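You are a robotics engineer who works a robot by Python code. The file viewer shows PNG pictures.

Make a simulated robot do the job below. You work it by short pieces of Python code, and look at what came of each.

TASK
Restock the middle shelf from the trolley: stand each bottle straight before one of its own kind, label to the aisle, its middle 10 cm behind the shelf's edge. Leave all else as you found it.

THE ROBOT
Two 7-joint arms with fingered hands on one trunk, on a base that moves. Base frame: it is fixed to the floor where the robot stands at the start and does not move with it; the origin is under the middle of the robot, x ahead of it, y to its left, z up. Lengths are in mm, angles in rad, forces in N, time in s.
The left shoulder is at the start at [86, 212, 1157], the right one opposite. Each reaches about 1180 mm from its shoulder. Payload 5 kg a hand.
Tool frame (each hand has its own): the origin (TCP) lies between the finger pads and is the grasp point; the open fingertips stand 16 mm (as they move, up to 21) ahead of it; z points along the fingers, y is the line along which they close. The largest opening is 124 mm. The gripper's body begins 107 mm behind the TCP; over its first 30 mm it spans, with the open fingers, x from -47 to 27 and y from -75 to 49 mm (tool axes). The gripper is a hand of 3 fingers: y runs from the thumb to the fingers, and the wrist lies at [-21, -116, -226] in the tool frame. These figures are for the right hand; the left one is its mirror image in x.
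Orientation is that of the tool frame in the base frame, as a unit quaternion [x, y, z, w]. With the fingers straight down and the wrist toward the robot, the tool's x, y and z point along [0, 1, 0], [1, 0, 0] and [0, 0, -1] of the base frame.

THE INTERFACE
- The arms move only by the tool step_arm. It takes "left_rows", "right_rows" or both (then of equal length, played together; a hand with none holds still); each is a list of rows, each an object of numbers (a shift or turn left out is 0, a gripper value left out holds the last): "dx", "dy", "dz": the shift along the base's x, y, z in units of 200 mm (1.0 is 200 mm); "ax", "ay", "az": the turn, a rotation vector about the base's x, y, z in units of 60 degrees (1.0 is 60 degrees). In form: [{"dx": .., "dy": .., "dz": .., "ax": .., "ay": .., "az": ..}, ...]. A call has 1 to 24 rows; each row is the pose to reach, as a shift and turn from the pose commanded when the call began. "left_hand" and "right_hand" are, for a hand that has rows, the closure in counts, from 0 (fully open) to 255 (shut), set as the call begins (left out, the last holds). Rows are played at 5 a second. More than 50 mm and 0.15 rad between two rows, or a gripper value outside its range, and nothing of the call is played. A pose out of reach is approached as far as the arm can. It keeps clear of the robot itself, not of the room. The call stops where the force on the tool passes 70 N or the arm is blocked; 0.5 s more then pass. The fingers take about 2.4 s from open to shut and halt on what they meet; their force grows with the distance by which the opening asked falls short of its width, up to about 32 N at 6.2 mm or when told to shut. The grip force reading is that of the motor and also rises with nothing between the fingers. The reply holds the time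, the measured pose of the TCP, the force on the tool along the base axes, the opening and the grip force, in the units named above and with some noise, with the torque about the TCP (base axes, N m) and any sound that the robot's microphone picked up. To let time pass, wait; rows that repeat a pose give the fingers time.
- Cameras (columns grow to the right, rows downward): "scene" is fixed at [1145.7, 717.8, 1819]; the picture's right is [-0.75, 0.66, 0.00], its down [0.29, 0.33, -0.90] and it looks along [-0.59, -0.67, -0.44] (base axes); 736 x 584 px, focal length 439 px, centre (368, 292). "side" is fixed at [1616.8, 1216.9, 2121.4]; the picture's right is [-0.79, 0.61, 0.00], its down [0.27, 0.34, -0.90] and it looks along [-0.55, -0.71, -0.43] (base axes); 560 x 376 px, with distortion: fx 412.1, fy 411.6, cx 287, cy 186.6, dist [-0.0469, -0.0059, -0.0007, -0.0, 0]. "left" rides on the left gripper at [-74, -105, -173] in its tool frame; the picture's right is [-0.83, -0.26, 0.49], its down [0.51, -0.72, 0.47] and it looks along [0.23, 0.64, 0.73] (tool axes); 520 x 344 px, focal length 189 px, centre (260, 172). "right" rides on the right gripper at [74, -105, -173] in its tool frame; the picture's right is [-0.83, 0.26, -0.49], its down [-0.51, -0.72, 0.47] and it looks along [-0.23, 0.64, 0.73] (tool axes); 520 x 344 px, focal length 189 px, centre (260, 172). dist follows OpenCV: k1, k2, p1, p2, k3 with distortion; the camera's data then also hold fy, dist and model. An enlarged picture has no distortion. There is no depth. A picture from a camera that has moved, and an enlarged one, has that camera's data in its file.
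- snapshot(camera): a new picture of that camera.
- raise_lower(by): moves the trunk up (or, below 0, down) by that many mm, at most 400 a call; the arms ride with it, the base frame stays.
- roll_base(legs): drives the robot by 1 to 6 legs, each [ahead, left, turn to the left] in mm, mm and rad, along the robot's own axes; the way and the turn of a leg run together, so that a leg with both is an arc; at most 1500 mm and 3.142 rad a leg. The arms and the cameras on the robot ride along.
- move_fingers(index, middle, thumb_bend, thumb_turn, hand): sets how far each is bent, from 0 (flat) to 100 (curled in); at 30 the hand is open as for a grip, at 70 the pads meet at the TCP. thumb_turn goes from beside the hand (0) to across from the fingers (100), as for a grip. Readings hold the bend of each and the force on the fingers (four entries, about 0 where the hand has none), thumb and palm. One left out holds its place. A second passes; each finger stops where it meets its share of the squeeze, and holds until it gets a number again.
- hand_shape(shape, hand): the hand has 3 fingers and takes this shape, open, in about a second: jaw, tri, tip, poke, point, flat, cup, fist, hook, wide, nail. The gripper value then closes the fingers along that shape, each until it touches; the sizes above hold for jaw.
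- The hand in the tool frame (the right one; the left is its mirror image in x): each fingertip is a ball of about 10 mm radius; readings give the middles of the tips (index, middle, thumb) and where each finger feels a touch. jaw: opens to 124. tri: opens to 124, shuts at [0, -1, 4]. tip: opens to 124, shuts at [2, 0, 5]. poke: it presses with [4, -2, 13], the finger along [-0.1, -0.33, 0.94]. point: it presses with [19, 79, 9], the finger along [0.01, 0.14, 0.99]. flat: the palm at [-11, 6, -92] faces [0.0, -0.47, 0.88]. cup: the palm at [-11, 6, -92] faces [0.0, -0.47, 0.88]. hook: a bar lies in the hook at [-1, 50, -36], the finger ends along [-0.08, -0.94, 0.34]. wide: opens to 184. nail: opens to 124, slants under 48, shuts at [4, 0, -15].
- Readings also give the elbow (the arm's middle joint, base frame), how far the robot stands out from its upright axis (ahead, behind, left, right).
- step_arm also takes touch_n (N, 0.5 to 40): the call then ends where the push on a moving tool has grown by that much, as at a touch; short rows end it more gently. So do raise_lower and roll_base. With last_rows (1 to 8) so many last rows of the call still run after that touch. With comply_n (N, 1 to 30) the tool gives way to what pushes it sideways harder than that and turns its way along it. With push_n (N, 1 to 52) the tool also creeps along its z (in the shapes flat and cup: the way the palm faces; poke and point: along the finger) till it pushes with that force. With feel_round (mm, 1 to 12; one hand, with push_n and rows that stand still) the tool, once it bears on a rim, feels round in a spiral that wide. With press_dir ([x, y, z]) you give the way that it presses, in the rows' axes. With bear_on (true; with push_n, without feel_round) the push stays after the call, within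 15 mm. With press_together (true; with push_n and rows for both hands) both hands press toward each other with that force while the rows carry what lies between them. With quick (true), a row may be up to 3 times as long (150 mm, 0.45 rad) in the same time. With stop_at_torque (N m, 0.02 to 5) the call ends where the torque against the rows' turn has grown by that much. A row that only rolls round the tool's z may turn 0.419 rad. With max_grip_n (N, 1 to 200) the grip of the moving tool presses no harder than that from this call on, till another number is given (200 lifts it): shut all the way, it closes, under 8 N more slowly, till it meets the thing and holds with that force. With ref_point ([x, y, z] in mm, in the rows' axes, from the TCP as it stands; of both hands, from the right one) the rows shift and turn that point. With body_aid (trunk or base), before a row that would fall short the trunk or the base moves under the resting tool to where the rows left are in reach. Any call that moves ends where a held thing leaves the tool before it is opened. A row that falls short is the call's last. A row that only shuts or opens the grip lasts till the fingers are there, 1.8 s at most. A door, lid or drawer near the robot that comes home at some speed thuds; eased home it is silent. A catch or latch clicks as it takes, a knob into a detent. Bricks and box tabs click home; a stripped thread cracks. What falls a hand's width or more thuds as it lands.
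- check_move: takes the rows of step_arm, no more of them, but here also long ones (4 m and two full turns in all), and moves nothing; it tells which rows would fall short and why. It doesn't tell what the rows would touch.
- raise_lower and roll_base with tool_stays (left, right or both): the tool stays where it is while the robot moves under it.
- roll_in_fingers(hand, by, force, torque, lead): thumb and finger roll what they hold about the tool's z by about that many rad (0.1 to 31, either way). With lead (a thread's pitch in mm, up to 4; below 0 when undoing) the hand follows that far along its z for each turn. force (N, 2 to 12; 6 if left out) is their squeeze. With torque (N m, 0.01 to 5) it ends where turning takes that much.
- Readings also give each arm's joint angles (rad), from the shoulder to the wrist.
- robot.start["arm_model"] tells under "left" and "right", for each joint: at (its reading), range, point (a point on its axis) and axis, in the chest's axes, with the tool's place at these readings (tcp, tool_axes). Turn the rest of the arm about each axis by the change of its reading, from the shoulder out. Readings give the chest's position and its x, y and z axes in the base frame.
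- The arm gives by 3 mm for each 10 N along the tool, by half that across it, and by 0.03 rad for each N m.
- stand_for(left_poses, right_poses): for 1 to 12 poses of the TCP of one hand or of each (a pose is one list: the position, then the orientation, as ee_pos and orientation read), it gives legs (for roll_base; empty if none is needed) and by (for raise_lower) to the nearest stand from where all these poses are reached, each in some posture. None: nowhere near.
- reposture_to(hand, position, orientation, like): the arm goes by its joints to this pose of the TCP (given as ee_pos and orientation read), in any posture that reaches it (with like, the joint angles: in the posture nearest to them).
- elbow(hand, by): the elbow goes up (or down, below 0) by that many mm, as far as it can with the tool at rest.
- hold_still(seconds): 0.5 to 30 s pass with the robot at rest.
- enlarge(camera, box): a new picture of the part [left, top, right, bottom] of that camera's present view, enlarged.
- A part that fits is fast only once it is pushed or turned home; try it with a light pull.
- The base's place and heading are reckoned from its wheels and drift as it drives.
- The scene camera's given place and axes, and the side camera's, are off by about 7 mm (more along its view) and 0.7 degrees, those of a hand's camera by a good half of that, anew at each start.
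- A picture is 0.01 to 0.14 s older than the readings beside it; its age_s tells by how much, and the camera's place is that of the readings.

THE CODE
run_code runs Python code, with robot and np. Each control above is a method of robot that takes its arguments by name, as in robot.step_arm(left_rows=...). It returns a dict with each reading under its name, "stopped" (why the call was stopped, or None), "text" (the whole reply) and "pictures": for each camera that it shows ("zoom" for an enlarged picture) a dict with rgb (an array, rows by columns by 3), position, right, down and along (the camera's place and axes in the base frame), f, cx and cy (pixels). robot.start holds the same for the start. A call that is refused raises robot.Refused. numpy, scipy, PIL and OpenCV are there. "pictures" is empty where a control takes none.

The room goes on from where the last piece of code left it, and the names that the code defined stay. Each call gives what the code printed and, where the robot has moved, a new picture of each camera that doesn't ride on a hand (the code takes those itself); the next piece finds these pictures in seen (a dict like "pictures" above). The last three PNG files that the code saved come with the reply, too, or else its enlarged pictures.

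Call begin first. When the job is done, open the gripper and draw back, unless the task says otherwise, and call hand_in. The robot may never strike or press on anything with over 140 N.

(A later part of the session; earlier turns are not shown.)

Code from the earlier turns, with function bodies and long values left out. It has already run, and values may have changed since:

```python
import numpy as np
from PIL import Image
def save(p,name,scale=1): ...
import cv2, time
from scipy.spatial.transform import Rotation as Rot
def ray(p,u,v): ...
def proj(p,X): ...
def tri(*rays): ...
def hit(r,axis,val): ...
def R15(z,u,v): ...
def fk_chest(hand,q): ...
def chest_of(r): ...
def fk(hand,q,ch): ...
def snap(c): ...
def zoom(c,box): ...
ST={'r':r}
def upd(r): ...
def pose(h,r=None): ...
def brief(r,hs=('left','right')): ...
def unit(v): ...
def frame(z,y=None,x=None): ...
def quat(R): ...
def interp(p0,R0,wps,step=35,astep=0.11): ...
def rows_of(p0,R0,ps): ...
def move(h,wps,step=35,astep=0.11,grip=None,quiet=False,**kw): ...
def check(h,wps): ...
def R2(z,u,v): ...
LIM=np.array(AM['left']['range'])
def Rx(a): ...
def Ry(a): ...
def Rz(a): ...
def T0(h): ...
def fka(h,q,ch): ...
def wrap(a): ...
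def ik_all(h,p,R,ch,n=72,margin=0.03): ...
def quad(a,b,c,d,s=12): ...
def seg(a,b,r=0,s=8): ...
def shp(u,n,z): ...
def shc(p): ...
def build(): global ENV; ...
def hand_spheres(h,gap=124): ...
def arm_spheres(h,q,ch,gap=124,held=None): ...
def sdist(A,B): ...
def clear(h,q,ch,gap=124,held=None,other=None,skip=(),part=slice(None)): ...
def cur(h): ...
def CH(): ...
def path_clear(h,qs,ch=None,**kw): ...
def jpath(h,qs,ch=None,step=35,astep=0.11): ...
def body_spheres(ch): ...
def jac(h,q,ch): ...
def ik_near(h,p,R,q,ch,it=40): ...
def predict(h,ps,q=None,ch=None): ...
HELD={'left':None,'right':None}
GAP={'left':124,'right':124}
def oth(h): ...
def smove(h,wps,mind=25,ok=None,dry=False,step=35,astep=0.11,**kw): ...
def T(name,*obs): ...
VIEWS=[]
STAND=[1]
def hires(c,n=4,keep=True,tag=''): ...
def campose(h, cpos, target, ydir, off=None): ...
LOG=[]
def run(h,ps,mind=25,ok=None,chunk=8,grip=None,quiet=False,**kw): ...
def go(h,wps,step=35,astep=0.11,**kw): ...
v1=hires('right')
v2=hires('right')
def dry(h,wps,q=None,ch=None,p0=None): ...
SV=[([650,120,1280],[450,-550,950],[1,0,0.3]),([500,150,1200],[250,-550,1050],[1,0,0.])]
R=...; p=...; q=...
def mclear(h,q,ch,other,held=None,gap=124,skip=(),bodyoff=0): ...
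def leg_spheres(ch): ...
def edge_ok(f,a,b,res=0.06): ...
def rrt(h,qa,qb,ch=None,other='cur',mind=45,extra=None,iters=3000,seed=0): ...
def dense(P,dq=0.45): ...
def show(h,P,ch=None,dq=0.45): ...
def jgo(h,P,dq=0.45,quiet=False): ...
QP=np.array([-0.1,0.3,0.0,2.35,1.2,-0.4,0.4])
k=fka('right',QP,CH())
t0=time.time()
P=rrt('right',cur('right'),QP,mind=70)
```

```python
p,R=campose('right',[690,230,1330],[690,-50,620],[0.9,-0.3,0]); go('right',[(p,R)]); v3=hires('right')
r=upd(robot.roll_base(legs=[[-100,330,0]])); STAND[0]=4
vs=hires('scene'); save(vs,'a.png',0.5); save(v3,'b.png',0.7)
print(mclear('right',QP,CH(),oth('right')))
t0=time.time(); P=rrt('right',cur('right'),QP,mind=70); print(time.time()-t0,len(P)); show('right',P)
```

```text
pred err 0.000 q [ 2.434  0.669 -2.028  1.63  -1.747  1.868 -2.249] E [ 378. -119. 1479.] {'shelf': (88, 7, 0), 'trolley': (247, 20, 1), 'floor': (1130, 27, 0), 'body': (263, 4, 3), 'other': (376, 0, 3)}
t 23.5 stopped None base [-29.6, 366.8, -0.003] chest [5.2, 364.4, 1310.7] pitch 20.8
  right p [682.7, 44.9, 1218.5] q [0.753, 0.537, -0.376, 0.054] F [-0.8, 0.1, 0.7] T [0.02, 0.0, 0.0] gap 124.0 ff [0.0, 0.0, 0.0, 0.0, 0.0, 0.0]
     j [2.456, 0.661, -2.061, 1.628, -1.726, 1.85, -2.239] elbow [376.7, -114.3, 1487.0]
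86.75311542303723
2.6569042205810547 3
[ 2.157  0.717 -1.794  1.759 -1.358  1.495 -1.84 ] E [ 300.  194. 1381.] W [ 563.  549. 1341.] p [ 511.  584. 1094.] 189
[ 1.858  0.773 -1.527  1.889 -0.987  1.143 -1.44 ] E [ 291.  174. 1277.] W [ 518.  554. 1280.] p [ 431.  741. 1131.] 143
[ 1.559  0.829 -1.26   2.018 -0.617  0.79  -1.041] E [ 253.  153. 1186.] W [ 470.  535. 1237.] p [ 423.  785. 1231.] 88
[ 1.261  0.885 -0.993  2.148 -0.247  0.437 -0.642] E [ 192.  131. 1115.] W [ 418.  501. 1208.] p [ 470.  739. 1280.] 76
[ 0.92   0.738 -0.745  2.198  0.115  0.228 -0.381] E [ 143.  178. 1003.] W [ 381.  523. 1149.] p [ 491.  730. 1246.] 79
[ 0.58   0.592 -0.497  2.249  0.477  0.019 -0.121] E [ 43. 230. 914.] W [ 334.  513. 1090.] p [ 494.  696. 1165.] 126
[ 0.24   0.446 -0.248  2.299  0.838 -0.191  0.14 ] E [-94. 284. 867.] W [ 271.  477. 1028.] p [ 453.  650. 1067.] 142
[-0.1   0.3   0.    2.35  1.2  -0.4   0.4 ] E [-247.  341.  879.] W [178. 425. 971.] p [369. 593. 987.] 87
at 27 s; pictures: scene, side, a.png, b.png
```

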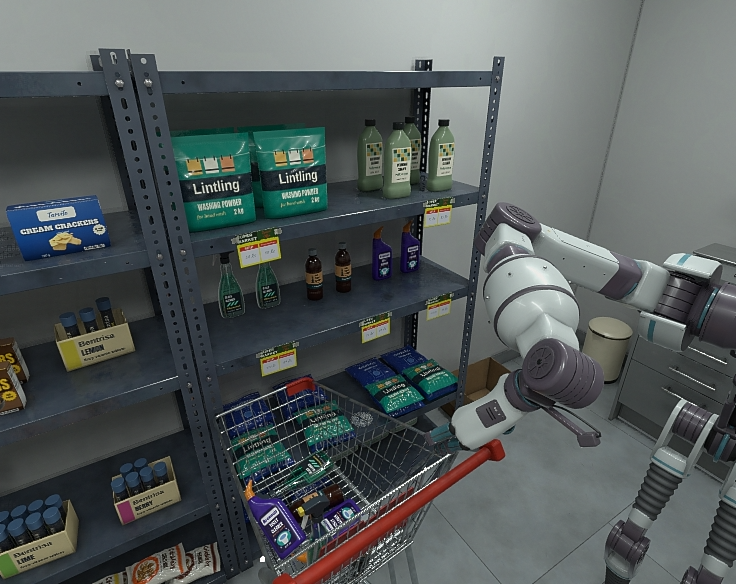

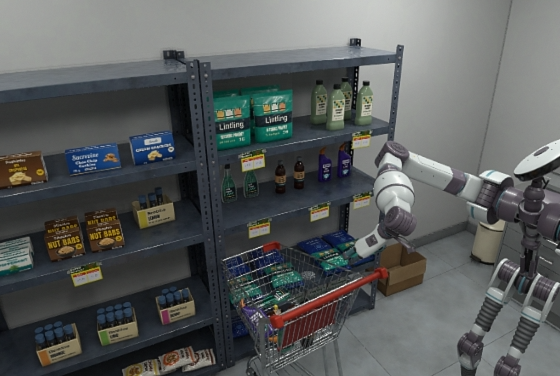

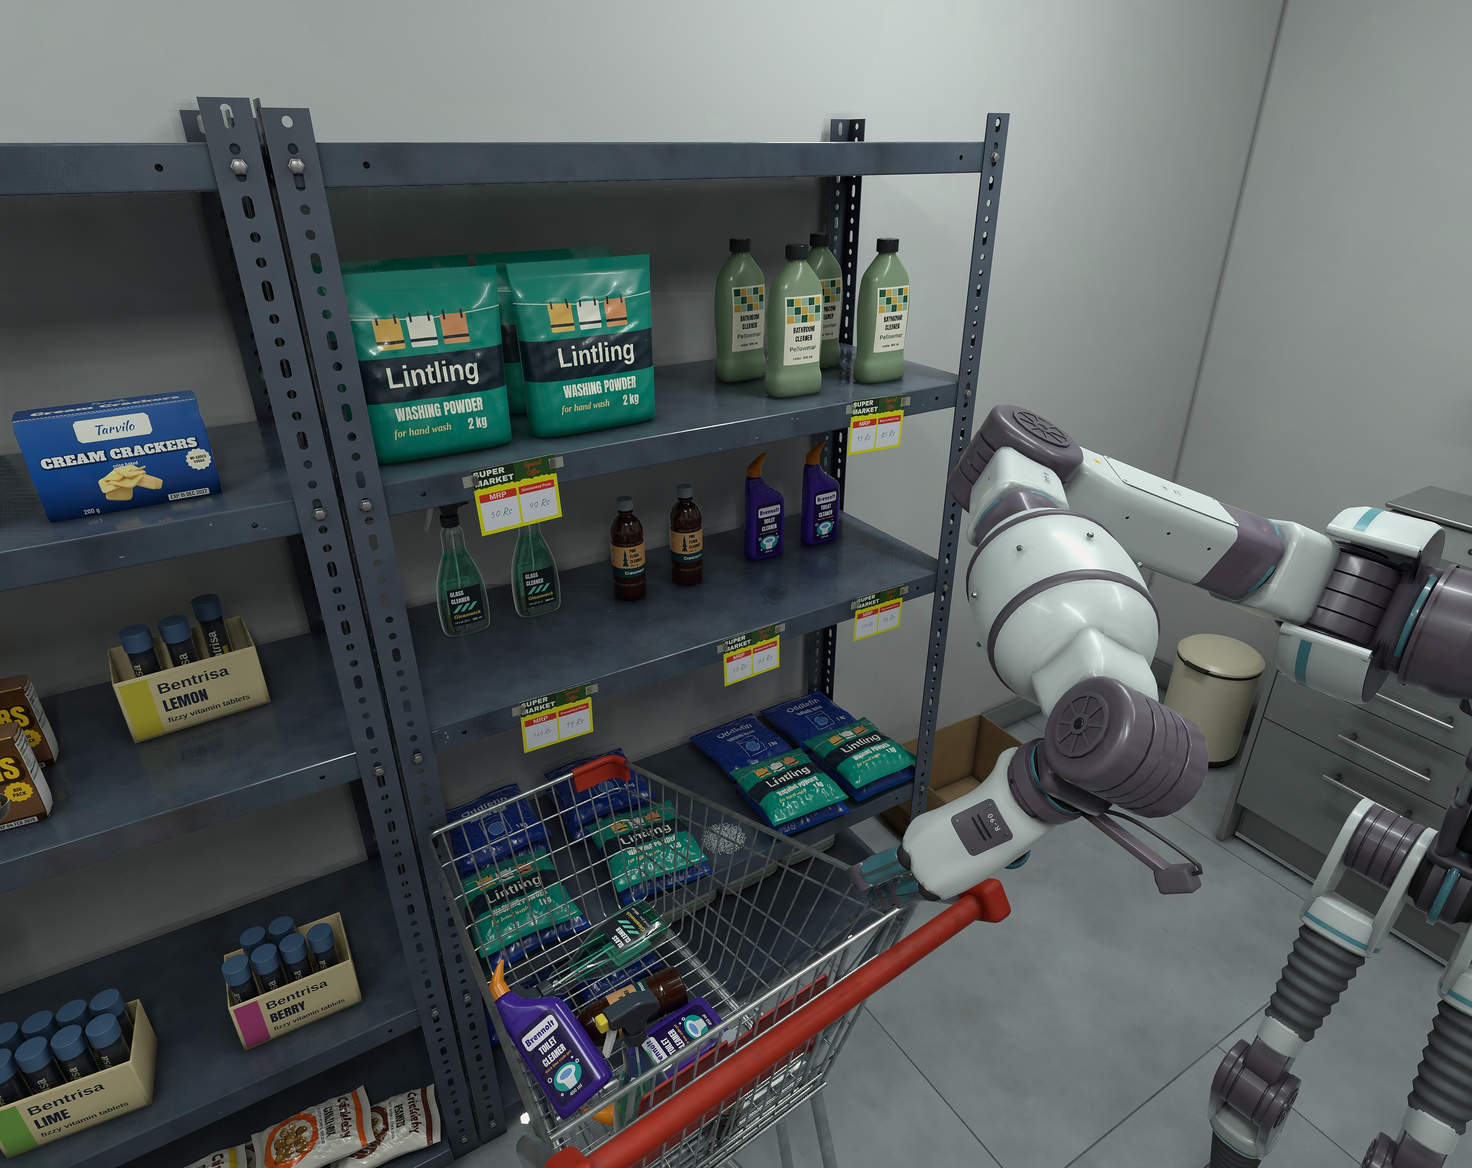

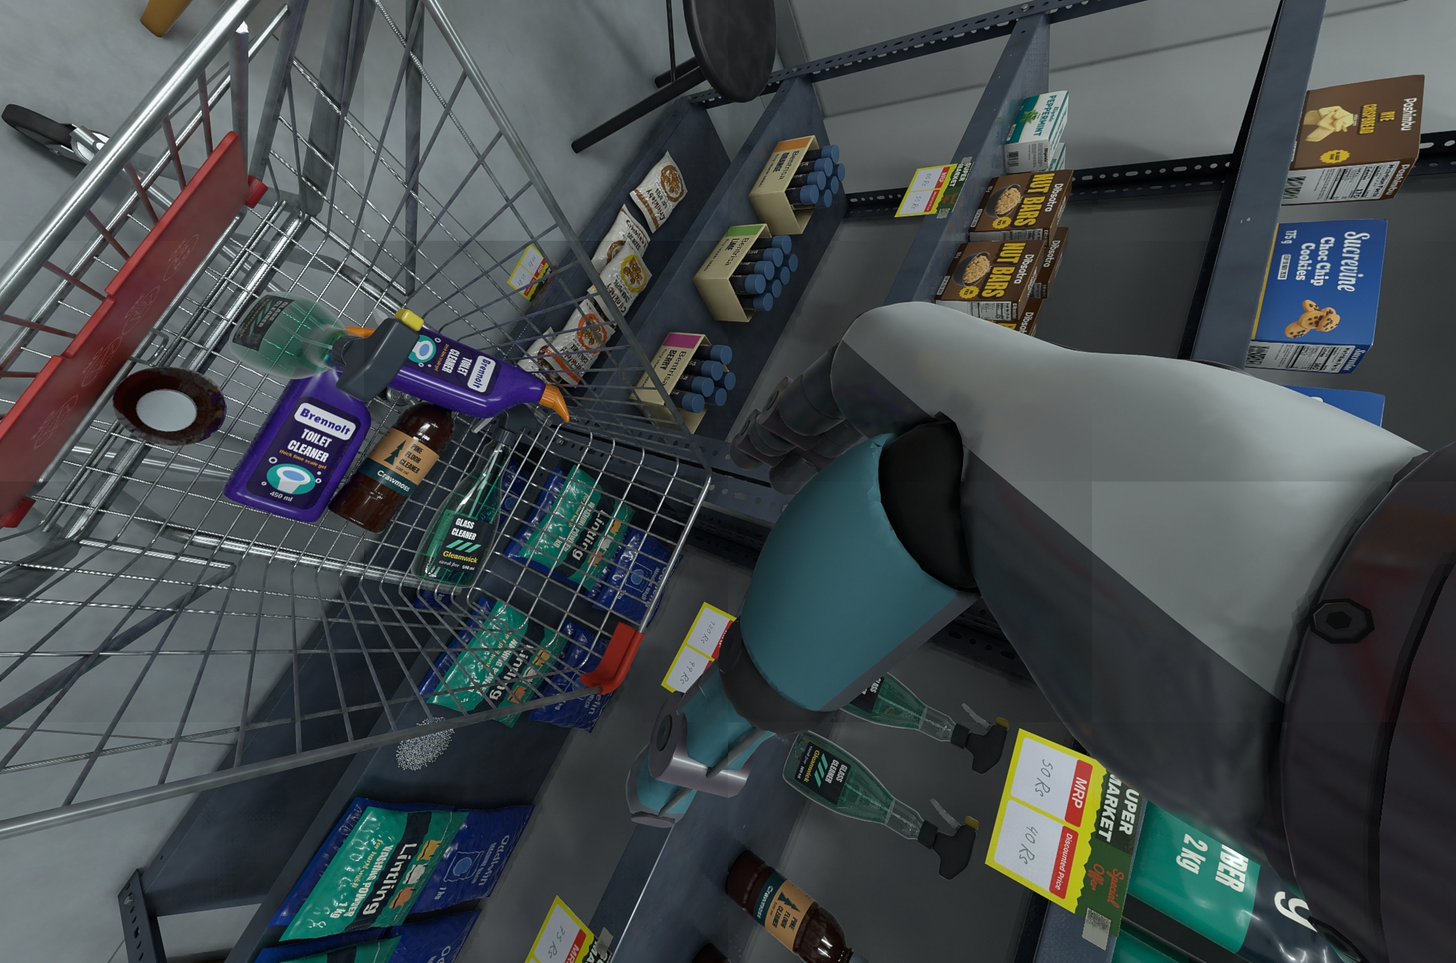

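```python
D=dense(P); r=jgo('right',[cur('right'),D[0]]); print(D[0])
r=jgo('right',[cur('right')]+D[1:]); print(D[-1])
```

```text
t 28.9 stopped None base [-129.4, 695.6, 0.0] chest [-93.7, 695.9, 1308.8] pitch 21.0
  right p [510.4, 583.0, 1094.2] q [0.753, 0.558, -0.211, -0.278] F [0.3, -0.2, -0.2] T [-0.03, 0.01, 0.02] gap 124.0 ff [0.1, 0.0, 0.0, 0.0, 0.0, 0.0]
     j [2.138, 0.723, -1.758, 1.759, -1.37, 1.518, -1.838] elbow [302.1, 194.0, 1371.1]
[ 2.157  0.717 -1.794  1.759 -1.358  1.495 -1.84 ]
t 32.3 stopped None base [-129.4, 695.6, 0.0] chest [-95.6, 695.4, 1311.0] pitch 20.7
  right p [423.0, 787.8, 1228.8] q [-0.531, -0.009, 0.15, 0.834] F [0.0, -0.5, 0.3] T [0.0, 0.0, -0.01] gap 124.0 ff [0.1, 0.0, 0.0, 0.1, 0.0, 0.1]
     j [1.738, 0.85, -1.484, 2.016, -0.428, 0.724, -1.204] elbow [260.8, 147.7, 1242.5]
Traceback (most recent call last):
  File "code24", line 3, in <module>
    r=jgo('right',[cur('right')]+D[1:]); print(D[-1])
  File "code22", line 76, in jgo
    if r['stopped'] or d>0.2: brief(r,(h,)); raise RuntimeError('jgo: %s dev %.2f wanted %s'%(r['stopped'],d,q))
                                             ^^^^^^^^^^^^^^^^^^^^^^^^^^^^^^^^^^^^^^^^^^^^^^^^^^^^^^^^^^^^^^^^^^^
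RuntimeError: jgo: None dev 0.22 wanted [ 1.559  0.829 -1.26   2.018 -0.617  0.79  -1.041]
at 32 s; pictures: scene, side
```

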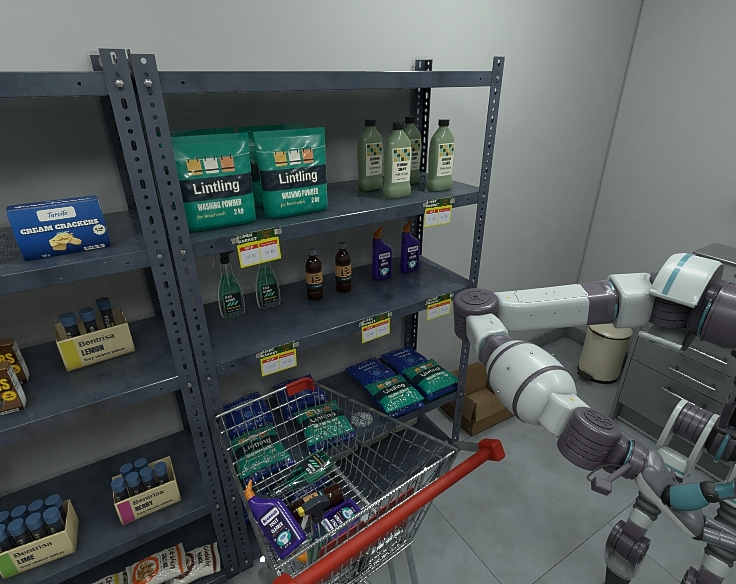

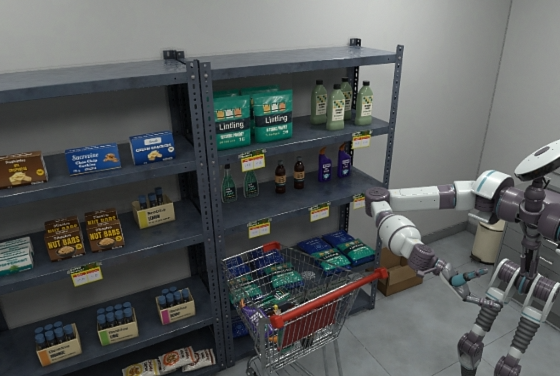

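```python
def fix_elbow(h,q,tol=25):
    dz=fka(h,q,CH())['E'][2]-ST['r'][h+'_elbow'][2]
    if abs(dz)>tol: upd(robot.elbow(hand=h,by=float(dz)))
def jgo(h,P,dq=0.45,quiet=False,mind=20,tol=25):
    for q in dense(P,dq):
        ch=CH(); o=oth(h); a=cur(h)
        m=min(mclear(h,a+(q-a)*s,ch,o,HELD[h],GAP[h]) for s in np.linspace(0.1,1,10))
        if m<mind: raise RuntimeError('jgo refused: clearance %.0f'%m)
        k=fka(h,q,ch)
        r=upd(robot.reposture_to(hand=h,position=[float(v) for v in k['p']],orientation=quat(k['R']),like=[float(v) for v in q]))
        if r['stopped']: brief(r,(h,)); raise RuntimeError('jgo: %s'%r['stopped'])
        d0=np.linalg.norm(np.array(r[h+'_elbow'])-k['E']); fix_elbow(h,q,tol)
        d=np.linalg.norm(np.array(ST['r'][h+'_elbow'])-k['E'])
        if not quiet: print('  dev %.2f elbow %.0f->%.0f'%(np.abs(cur(h)-q).max(),d0,d))
        if d>80 or np.abs(cur(h)-q).max()>1.3: brief(ST['r'],(h,)); raise RuntimeError('jgo: deviates, wanted %s'%q)
    if not quiet: brief(ST['r'],(h,))
    return ST['r']
r=jgo('right',[cur('right')]+D[3:]); print(D[-1])
```

```text
dev 0.04 elbow 155->11
  dev 0.02 elbow 244->4
  dev 0.11 elbow 324->10
  dev 0.09 elbow 4->4
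  dev 0.01 elbow 6->6
  dev 1.46 elbow 381->195
t 57.1 stopped None base [-129.4, 695.6, 0.0] chest [-94.4, 695.2, 1309.7] pitch 20.8
  right p [368.5, 594.6, 987.5] q [0.576, 0.493, 0.588, -0.281] F [-0.2, 0.9, -0.8] T [-0.02, 0.0, 0.01] gap 124.0 ff [0.0, 0.0, 0.0, 0.0, 0.1, 0.1]
     j [-0.033, 0.726, -0.257, 2.351, 2.663, 0.138, -0.881] elbow [-185.7, 172.3, 953.3]
Traceback (most recent call last):
  File "code25", line 19, in <module>
    r=jgo('right',[cur('right')]+D[3:]); print(D[-1])
  File "code25", line 16, in jgo
    if d>80 or np.abs(cur(h)-q).max()>1.3: brief(ST['r'],(h,)); raise RuntimeError('jgo: deviates, wanted %s'%q)
                                                                ^^^^^^^^^^^^^^^^^^^^^^^^^^^^^^^^^^^^^^^^^^^^^^^^
RuntimeError: jgo: deviates, wanted [-0.1   0.3   0.    2.35  1.2  -0.4   0.4 ]
at 57 s; pictures: scene, side
```

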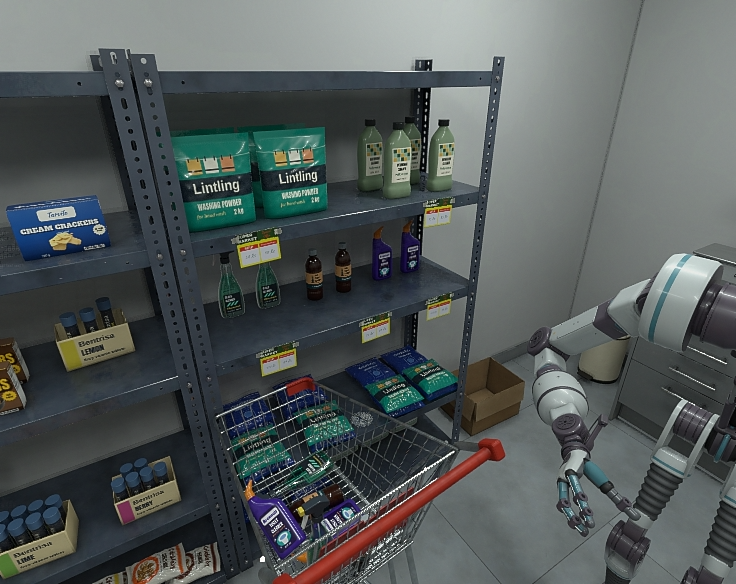

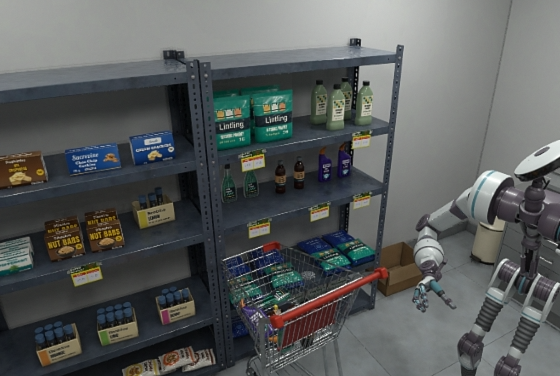

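```python
def ortho(v,o,e1,e2,w,hh,res=0.6):
    o,e1,e2=[np.array(a,float) for a in (o,e1,e2)]
    M=np.stack([v['right'],v['down'],v['along']]); K=np.array([[v['f'],0,v['cx']-0.5],[0,v['f'],v['cy']-0.5],[0,0,1]])
    H=K@M@np.stack([e1*res,e2*res,o-np.array(v['position'])],1)
    W_,H_=int(w/res),int(hh/res)
    im=cv2.warpPerspective(v['rgb'],H,(W_,H_),flags=cv2.INTER_CUBIC|cv2.WARP_INVERSE_MAP)
    zz=H[2,0]*np.arange(W_)[None,:]+H[2,1]*np.arange(H_)[:,None]+H[2,2]; im[zz<20]=0
    return im,H
ez=np.array([0,0,1.])
def planes():
    eu=shp(1,0,0)-shp(0,0,0)
    return {'trol':([860,200,620],[0,-1,0],[-1,0,0],520,380,0.5),
            'front':(shp(450,0,1480),-eu,-ez,1550,620,0.7),
            'labels':(shp(450,-240,1300),-eu,-ez,1550,330,0.7),
            'upper':(shp(450,-70,1720),-eu,-ez,1550,330,0.8),
            'bags':(shp(450,-400,660),-eu,shp(0,1,0)-shp(0,0,0),1550,420,0.9)}
sift=cv2.SIFT_create(nfeatures=2500,contrastThreshold=0.025)
clahe=cv2.createCLAHE(2.0,(8,8))
def feats(v,names=None):
    v.setdefault('F',{})
    for n,pl_ in planes().items():
        if names and n not in names: continue
        if n in v['F']: continue
        im,H=ortho(v,*pl_); g=cv2.cvtColor(im,cv2.COLOR_RGB2GRAY); mask=cv2.erode((im.max(2)>0).astype(np.uint8),np.ones((15,15)))
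        kp=sift.detect(g,mask); seen_=set(); kk=[]
        for k in kp:
            key=(round(k.pt[0],1),round(k.pt[1],1))
            if key in seen_ or k.size>30: continue
            seen_.add(key); k.angle=0; kk.append(k)
        if len(kk)<5: continue
        kk,d=sift.compute(g,kk); d=np.sqrt(d/(d.sum(1,keepdims=True)+1e-6))
        xy=np.array([k.pt for k in kk])-0.25; uv=np.c_[xy,np.ones(len(xy))]@H.T; uv=uv[:,:2]/uv[:,2:]+0.5
        v['F'][n]=(xy*pl_[5],uv,d.astype(np.float32))
def dirs(v,uv):
    d=np.array(v['along'])+np.outer((uv[:,0]-v['cx'])/v['f'],v['right'])+np.outer((uv[:,1]-v['cy'])/v['f'],v['down'])
    return d/np.linalg.norm(d,axis=1,keepdims=True)
def match(a,b,n,tol=22):
    if n not in a['F'] or n not in b['F']: return []
    xa,ua,da=a['F'][n]; xb,ub,db=b['F'][n]
    S=da@db.T; S[np.linalg.norm(xa[:,None]-xb[None],axis=2)>70]=0
    j=S.argmax(1); i=np.arange(len(xa)); s1=S[i,j]; mut=S.argmax(0)[j]==i
    S2=S.copy(); S2[i,j]=0; s2=S2.max(1)
    g=mut&(s1>0.88)&(np.sqrt(np.clip(1-s1,0,1))<0.72*np.sqrt(np.clip(1-s2,0,1))); i,j=i[g],j[g]
    if len(i)==0: return []
    nn=np.cross(dirs(a,ua[i]),dirs(b,ub[j])); nn/=np.linalg.norm(nn,axis=1,keepdims=True)+1e-9
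    g=np.abs(nn@(np.array(a['position'])-b['position']))<tol
    return list(zip(i[g],j[g]))
t0=time.time()
for v in VIEWS: feats(v)
for a in VIEWS:
    for b in VIEWS:
        if a['id']<b['id']: print(a['id'],b['id'],{n:len(match(a,b,n)) for n in planes()})
print(time.time()-t0)
ims=[ortho(VIEWS[i],*planes()['trol'])[0] for i in (1,2,3,4)]
Image.fromarray(np.vstack([np.hstack(ims[:2]),np.hstack(ims[2:])])).resize((1560,1140),Image.LANCZOS).save('a.png')
```

```text
0 1 {'trol': 295, 'front': 0, 'labels': 0, 'upper': 0, 'bags': 8}
0 2 {'trol': 366, 'front': 0, 'labels': 0, 'upper': 0, 'bags': 23}
0 3 {'trol': 396, 'front': 1, 'labels': 0, 'upper': 0, 'bags': 43}
0 4 {'trol': 196, 'front': 3, 'labels': 0, 'upper': 0, 'bags': 11}
1 2 {'trol': 343, 'front': 12, 'labels': 0, 'upper': 0, 'bags': 72}
1 3 {'trol': 349, 'front': 110, 'labels': 118, 'upper': 0, 'bags': 78}
1 4 {'trol': 174, 'front': 121, 'labels': 169, 'upper': 0, 'bags': 118}
2 3 {'trol': 347, 'front': 35, 'labels': 16, 'upper': 0, 'bags': 100}
2 4 {'trol': 183, 'front': 35, 'labels': 42, 'upper': 0, 'bags': 59}
3 4 {'trol': 174, 'front': 115, 'labels': 96, 'upper': 26, 'bags': 145}
29.096296072006226
at 57 s; pictures: a.png
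```

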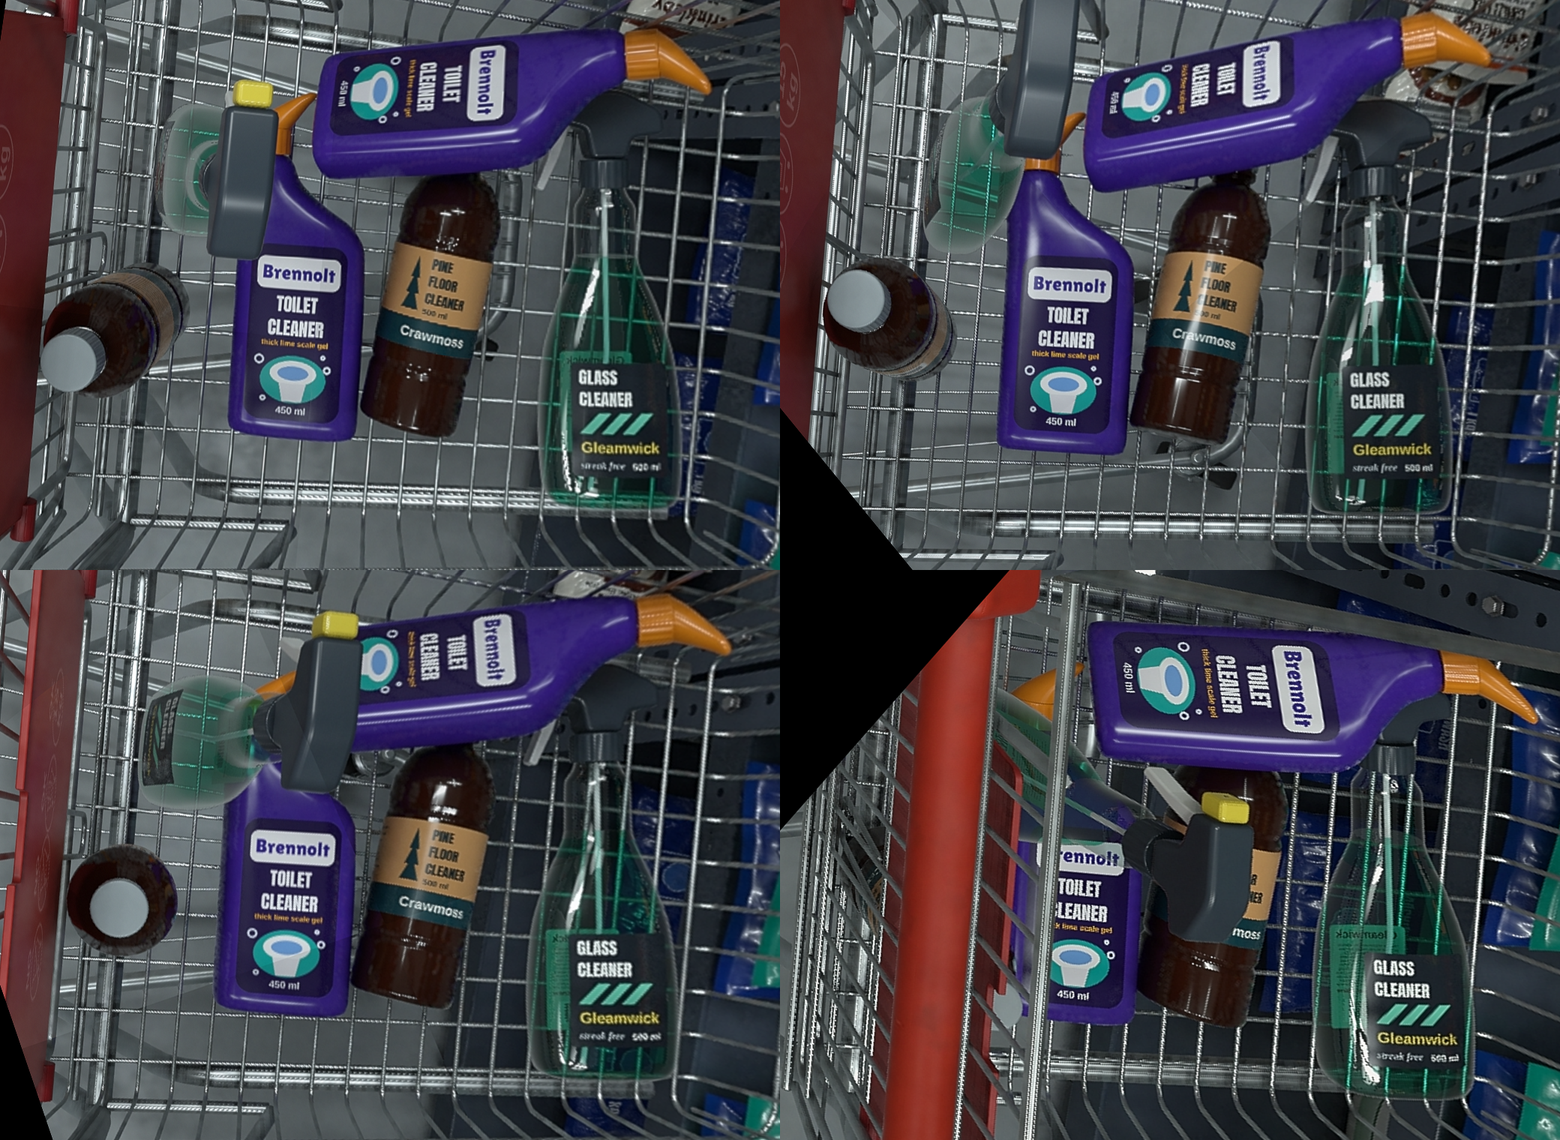

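```python
MATCH={}; CAL={}; REF=3
BASEXY={1:(-2,182),2:(-2,242),3:(-30,367),4:(-129,696)}
EPOCH=[0]
for v in VIEWS: v['epoch']=0
def keys_of(vs):
    ks=[]
    for v in vs:
        for k in (('cam',v['cam']),)+((('stand',v['stand']),('view',v['id'])) if v['cam']!='scene' else ()):
            if k not in ks and k!=('stand',REF): ks.append(k)
    return ks
def psig(k):
    if k[0]=='cam': return np.array([8,8,10,.012,.012,.012]) if k[1]=='scene' else np.array([4,4,5,.007,.007,.007])
    if k[0]=='stand': return np.array([15,15,.02])
    return np.array([.7,.7,.7,.002,.002,.002])
def standT(s,cal=None):
    cal=CAL if cal is None else cal; d=cal.get(('stand',s),np.zeros(3)); Q=Rz(d[2]); b=np.array([*BASEXY[s],0.]); return Q,b+[d[0],d[1],0]-Q@b
def corr(v,cal=None):
    cal=CAL if cal is None else cal
    M=np.stack([v['right'],v['down'],v['along']],1); o=np.array(v['position'],float)
    d=cal.get(('cam',v['cam']),np.zeros(6))+cal.get(('view',v.get('id')),np.zeros(6))
    o=o+M@d[:3]; M=M@Rot.from_rotvec(d[3:]).as_matrix()
    if v['cam']!='scene': Q,t=standT(v['stand'],cal); o=Q@o+t; M=Q@M
    return o,M
def CV(v,cam=None):
    w=dict(v)
    if cam: w['cam']=cam; w['stand']=STAND[0]
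    o,M=corr(w); w.update(position=o,right=M[:,0],down=M[:,1],along=M[:,2]); return w
def tracks(vs):
    par={}
    def find(a):
        while par.setdefault(a,a)!=a: par[a]=par[par[a]]; a=par[a]
        return a
    for a in vs:
        for b in vs:
            if a['id']>=b['id'] or (a['cam']==b['cam']=='scene'): continue
            for n in planes():
                if n=='trol' and a['epoch']!=b['epoch']: continue
                key=(a['id'],b['id'],n)
                if key not in MATCH: MATCH[key]=match(a,b,n,30)
                for i,j in MATCH[key]: par[find((a['id'],n,i))]=find((b['id'],n,j))
    G={}
    for k in list(par): G.setdefault(find(k),[]).append(k)
    return [g for g in G.values() if len(set(k[0] for k in g))==len(g)]
def BA(vs,free=None,minlen=3,verbose=True):
    TRK=[g for g in tracks(vs) if len(g)>=minlen]
    if free is not None:
        fv=set(v['id'] for v in vs if ('view',v['id']) in free or ('stand',v['stand']) in free or ('cam',v['cam']) in free)
        TRK=[g for g in TRK if any(k[0] in fv for k in g)]
    ks=[k for k in keys_of(vs) if free is None or k in free]; sig=np.concatenate([psig(k) for k in ks])
    x0=np.concatenate([CAL.get(k,np.zeros(len(psig(k)))) for k in ks])/sig
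    vi={v['id']:i for i,v in enumerate(vs)}
    for rnd,thr in enumerate((None,0.004,0.002)):
        ti=np.array([t for t,g in enumerate(TRK) for k in g]); oi=np.array([vi[k[0]] for g in TRK for k in g])
        dc=np.array([[*( (VIEWS[k[0]]['F'][k[1]][1][k[2]]-[VIEWS[k[0]]['cx'],VIEWS[k[0]]['cy']])/VIEWS[k[0]]['f']),1] for g in TRK for k in g]); dc/=np.linalg.norm(dc,axis=1,keepdims=True)
        st=np.r_[0,np.flatnonzero(np.diff(ti))+1]
        def unpack(x):
            cal=dict(CAL); i=0
            for k in ks: n=len(psig(k)); cal[k]=(x*sig)[i:i+n]; i+=n
            return cal
        def geo(x):
            cal=unpack(x); OM=[corr(v,cal) for v in vs]; O=np.array([a for a,b in OM])[oi]; D=np.einsum('nij,nj->ni',np.array([b for a,b in OM])[oi],dc)
            Mx=np.eye(3)-D[:,:,None]*D[:,None,:]; A=np.add.reduceat(Mx,st); b=np.add.reduceat(np.einsum('nij,nj->ni',Mx,O),st)
            X=np.linalg.solve(A+1e-9*np.eye(3),b[...,None])[...,0]; E=X[ti]-O; E=np.cross(D,E/np.linalg.norm(E,axis=1,keepdims=True)); return X,E
        X,E=geo(x0); en=np.linalg.norm(E,axis=1)
        if thr is not None:
            good=np.maximum.reduceat(en,st)<thr; w=good[ti]*1.0
        else: w=np.ones(len(en))
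        for it in range(5 if thr is None else 2):
            X,E=geo(x0); en=np.linalg.norm(E,axis=1); s=max(np.median(en[w>0]),0.0004); ww=w/np.sqrt(1+(en/(1.5*s))**2)/(3*s)
            f=lambda x: np.r_[(geo(x)[1]*ww[:,None]).ravel(),x]
            f0=f(x0); J=np.stack([(f(x0+1e-3*e)-f0)/1e-3 for e in np.eye(len(x0))],1); x0=x0-np.linalg.solve(J.T@J,J.T@f0)
    CAL.update(unpack(x0)); X,E=geo(x0); en=np.linalg.norm(E,axis=1); good=np.maximum.reduceat(en,st)<0.0015
    sd=np.sqrt(np.diag(np.linalg.inv(J.T@J)))*sig
    if verbose:
        print('tracks',len(TRK),'good',good.sum(),'median err %.5f'%np.median(en)); i=0
        for k in ks:
            n=len(psig(k)); sc=np.array([1,1,1,1e3,1e3,1e3]) if n==6 else np.array([1,1,1e3])
            if k[0]!='view' or verbose>1: print(k,(CAL[k]*sc).round(1),'+-',(sd[i:i+n]*sc).round(1))
            i+=n
    return X[good],[g for g,o in zip(TRK,good) if o]
t0=time.time(); X,G=BA(VIEWS,verbose=2); print(time.time()-t0)
```

```text
tracks 636 good 513 median err 0.00015
('cam', 'right') [ 2.8  2.4  2.6 -4.6 -0.2 -4.4] +- [2.5 1.3 2.9 3.3 3.1 3. ]
('stand', 1) [-0.4 -0.4 -0.3] +- [1.9 2.7 2.9]
('view', 0) [-0.   0.   0.  -1.2  0.1 -1. ] +- [0.7 0.7 0.7 1.7 1.7 1.7]
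('view', 1) [-0.2  0.1  0.2 -0.  -0.8  0.2] +- [0.6 0.6 0.6 1.4 1.6 1.5]
('view', 2) [ 0.3  0.2 -0.1  0.2  1.7  0.4] +- [0.6 0.6 0.5 1.4 1.4 1.4]
('view', 3) [ 0.1 -0.3 -0.1  0.6 -1.   0. ] +- [0.6 0.6 0.6 1.2 1.2 1.2]
('cam', 'scene') [ 2.2  0.2  1.8 -2.8 -0.3  4.3] +- [4.2 4.3 6.1 3.2 3.5 3. ]
6.2108542919158936
at 57 s; pictures: none, as the robot has not moved
```

```python
from PIL import ImageDraw
def oray(vid,u,v,res=2/3):
    w=CV(VIEWS[vid]); o0=VIEWS[vid]['position']
    P=np.array([860-v*res,200-u*res,620.]); uv=proj(VIEWS[vid],P)[0]; return ray(w,*uv)
def TO(name,*pts):
    rs=[]
    for u,v in pts:
        vid=1+int(u>=780)+2*int(v>=570); rs.append(oray(vid,u%780,v%570))
    X,e=tri(*rs); print(name,X.round(1),e); return X
K={}
for n,*pts in [('A cap',(73,360),(859,301),(119,908)),
 ('B noz',(256,93),(335,624),(1225,805)),
 ('B back',(237,254),(1029,154),(309,788)),
 ('C 450',(291,411),(1063,421),(284,985),(1073,995)),
 ('C brand',(297,273),(1068,284),(291,847)),
 ('C tip',(312,96),(1082,116),(1082,664)),
 ('D tree',(416,257),(1190,254),(413,827)),
 ('D craw',(423,334),(1204,339),(429,910)),
 ('E gleam',(613,447),(1392,448),(619,1018),(1415,1044)),
 ('E glass',(598,378),(1370,380),(596,942),(1394,968)),
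 ('E collar',(603,172),(1377,182),(598,746),(1387,760)),
 ('F 450',(346,95),(1116,105),(1130,673)),
 ('F brand',(486,80),(1260,74),(493,650),(1296,688)),
 ('F tip',(708,90),(1487,61),(727,650),(1533,718)),
 ('F collar',(628,55),(1402,41),(637,622),(1441,672)),
 ]: K[n]=TO(n,*pts)
m=np.array([g[0][1]=='trol' for g in G]); XT=X[m]
im=Image.new('RGB',(1400,1300),'white'); d=ImageDraw.Draw(im)
for x in range(500,901,50): d.line([(0,(900-x)*2),(1400,(900-x)*2)],fill=(220,220,220)); d.text((0,(900-x)*2),str(x),fill='black')
for y in range(-400,301,50): d.line([((300-y)*2,0),((300-y)*2,1300)],fill=(220,220,220)); d.text(((300-y)*2,0),str(y),fill='black')
for z in range(520,751,20): d.line([(0,1300-(z-520)*2),(1400,1300-(z-520)*2)],fill=(220,220,220)); d.text((0,1290-(z-520)*2),str(z),fill='black')
for p in XT:
    c=tuple(int(a) for a in cv2.applyColorMap(np.uint8([[np.clip((p[2]-560)*2,0,255)]]),cv2.COLORMAP_JET)[0,0][::-1])
    u=(300-p[1])*2
    for v in ((900-p[0])*2,1300-(p[2]-520)*2): d.ellipse([u-3,v-3,u+3,v+3],fill=c)
im.save('a.png')
```

```text
A cap [641.4 136.5 754.8] [0.2, 0.2, 0.3]
B noz [781.2  44.9 825.6] [0.7, 0.8, 0.2]
B back [704.5  53.3 811.9] [1.0, 1.4, 0.3]
C 450 [577.    2.6 612.9] [0.3, 1.0, 0.5, 0.4]
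C brand [670.   -1.4 613.4] [0.1, 0.1, 0.1]
C tip [790.6 -15.6 591.3] [1.2, 0.7, 1.7]
D tree [684.4 -74.1 640.6] [0.9, 1.7, 2.1]
D craw [631.2 -83.  637.7] [3.4, 2.3, 1.6]
E gleam [ 560.4 -202.3  644.8] [2.0, 2.0, 0.9, 1.7]
E glass [ 605.5 -194.3  636. ] [1.2, 1.3, 3.0, 0.6]
E collar [ 737.  -204.3  620.5] [1.1, 2.3, 0.6, 2.3]
F 450 [790.8 -34.6 613.3] [1.1, 0.7, 1.6]
F brand [ 795.9 -113.8  659.5] [1.1, 0.4, 0.4, 0.4]
F tip [ 788.9 -231.4  700.7] [0.3, 0.2, 0.2, 0.2]
F collar [ 810.6 -195.2  674.9] [1.1, 0.4, 0.4, 0.5]
at 57 s; pictures: a.png
```

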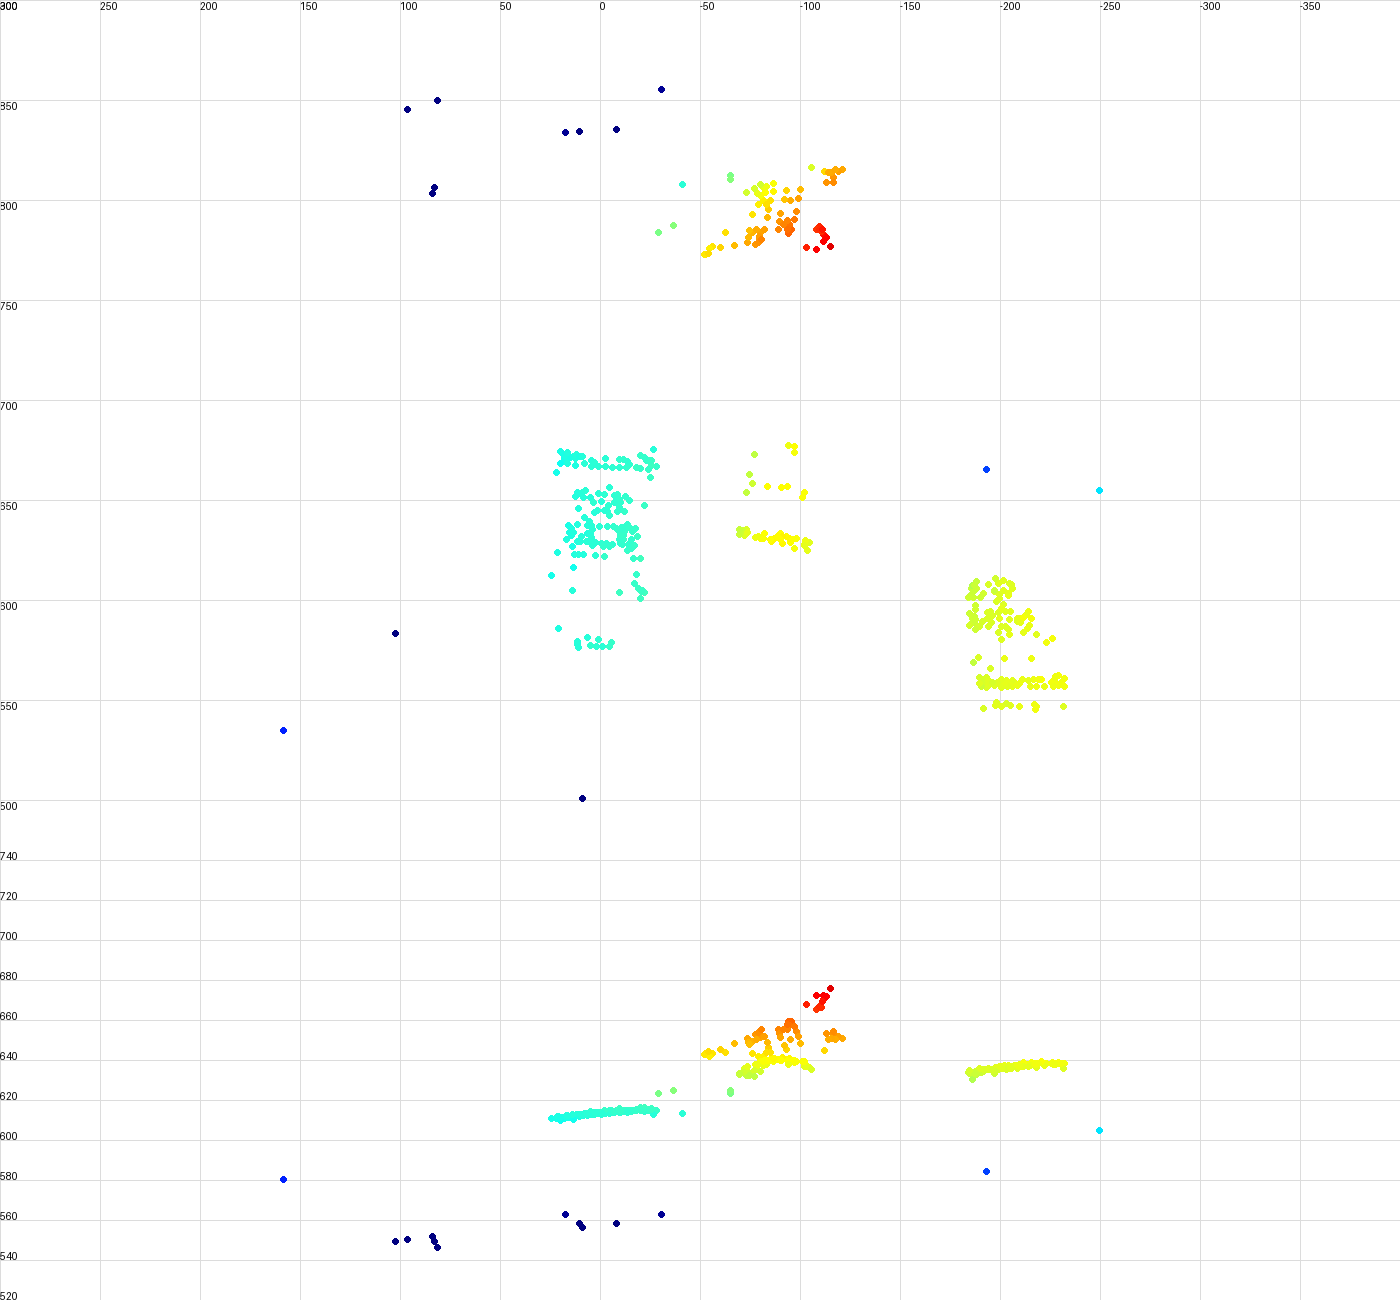

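```python
def T7(name,*obs,s=0.7):
    X,e=tri(*[ray(CV(VIEWS[i]),u/s,v/s) for i,u,v in obs]); print(name,X.round(1),e); return X
T7('rim ff',(1,767,337),(2,727,572),(3,711,476))
T7('red end front',(1,738,534),(2,604,742),(3,628,626))
T7('red end side',(1,704,597),(2,531,806),(3,585,682))
T7('hinge far',(1,92,220),(2,360,170),(3,258,182))
T7('hinge near',(1,117,652),(3,12,526))
T7('flap top far',(2,364,42),(3,236,132))
def overlay(v,lines,name,scale=0.7,crop=None,pts=()):
    w=CV(v) if 'id' in v else v
    im=Image.fromarray(w['rgb']).convert('RGB'); k=scale; im=im.resize((int(im.width*k),int(im.height*k)),Image.LANCZOS); d=ImageDraw.Draw(im)
    for L,c in lines:
        L=np.array(L,float); L=np.concatenate([np.linspace(a,b,12) for a,b in zip(L[:-1],L[1:])]); z=(L-w['position'])@w['along']; uv=proj(w,L)*k
        for i in range(len(uv)-1):
            if z[i]>30 and z[i+1]>30: d.line([*uv[i],*uv[i+1]],fill=c,width=1)
    for p,rad,c in pts:
        z=(np.array(p)-w['position'])@w['along']
        if z>30: u,vv=proj(w,p)[0]*k; rr=max(1.5,rad*w['f']/z*k); d.ellipse([u-rr,vv-rr,u+rr,vv+rr],outline=c)
    if crop: im=im.crop([int(c*k) for c in crop])
    if name: im.save(name)
    return im
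TO_=np.array([684,160,0.]); TA=np.radians(-5)
def tp(a,b,z): return TO_+Rz(TA)@np.array([a,b,0])+[0,0,z]
def tmodel(rf=(163,-555,825),rr=(236,62,975),ff=(140,-440,597),fr=(185,-10,555)):
    return dict(rim=[tp(-rf[0],*rf[1:]),tp(*rf),tp(*rr),tp(-rr[0],*rr[1:])],flo=[tp(-ff[0],*ff[1:]),tp(*ff),tp(*fr),tp(-fr[0],*fr[1:])])
def tlines(m): return [(m['rim']+m['rim'][:1],'yellow'),(m['flo']+m['flo'][:1],'cyan')]+[([a,b],'lime') for a,b in zip(m['rim'],m['flo'])]
m=tmodel()
for i,n in ((1,'a.png'),(2,'b.png'),(3,'c.png')): overlay(VIEWS[i],tlines(m),n,1.0,crop=[0,0,1250,1376])
```

```text
rim ff [ 802.  -423.8  823.5] [0.7, 1.8, 1.9]
red end front [ 544.4 -397.7  808.4] [3.5, 0.6, 2.9]
red end side [ 461.9 -349.6  807.4] [4.0, 1.4, 2.7]
hinge far [848.  145.6 680.4] [2.4, 2.7, 0.9]
hinge near [524.7 171.  703.4] [0.6, 0.6]
flap top far [817.3 188.4 879.4] [0.3, 0.3]
at 57 s; pictures: a.png, b.png, c.png
```

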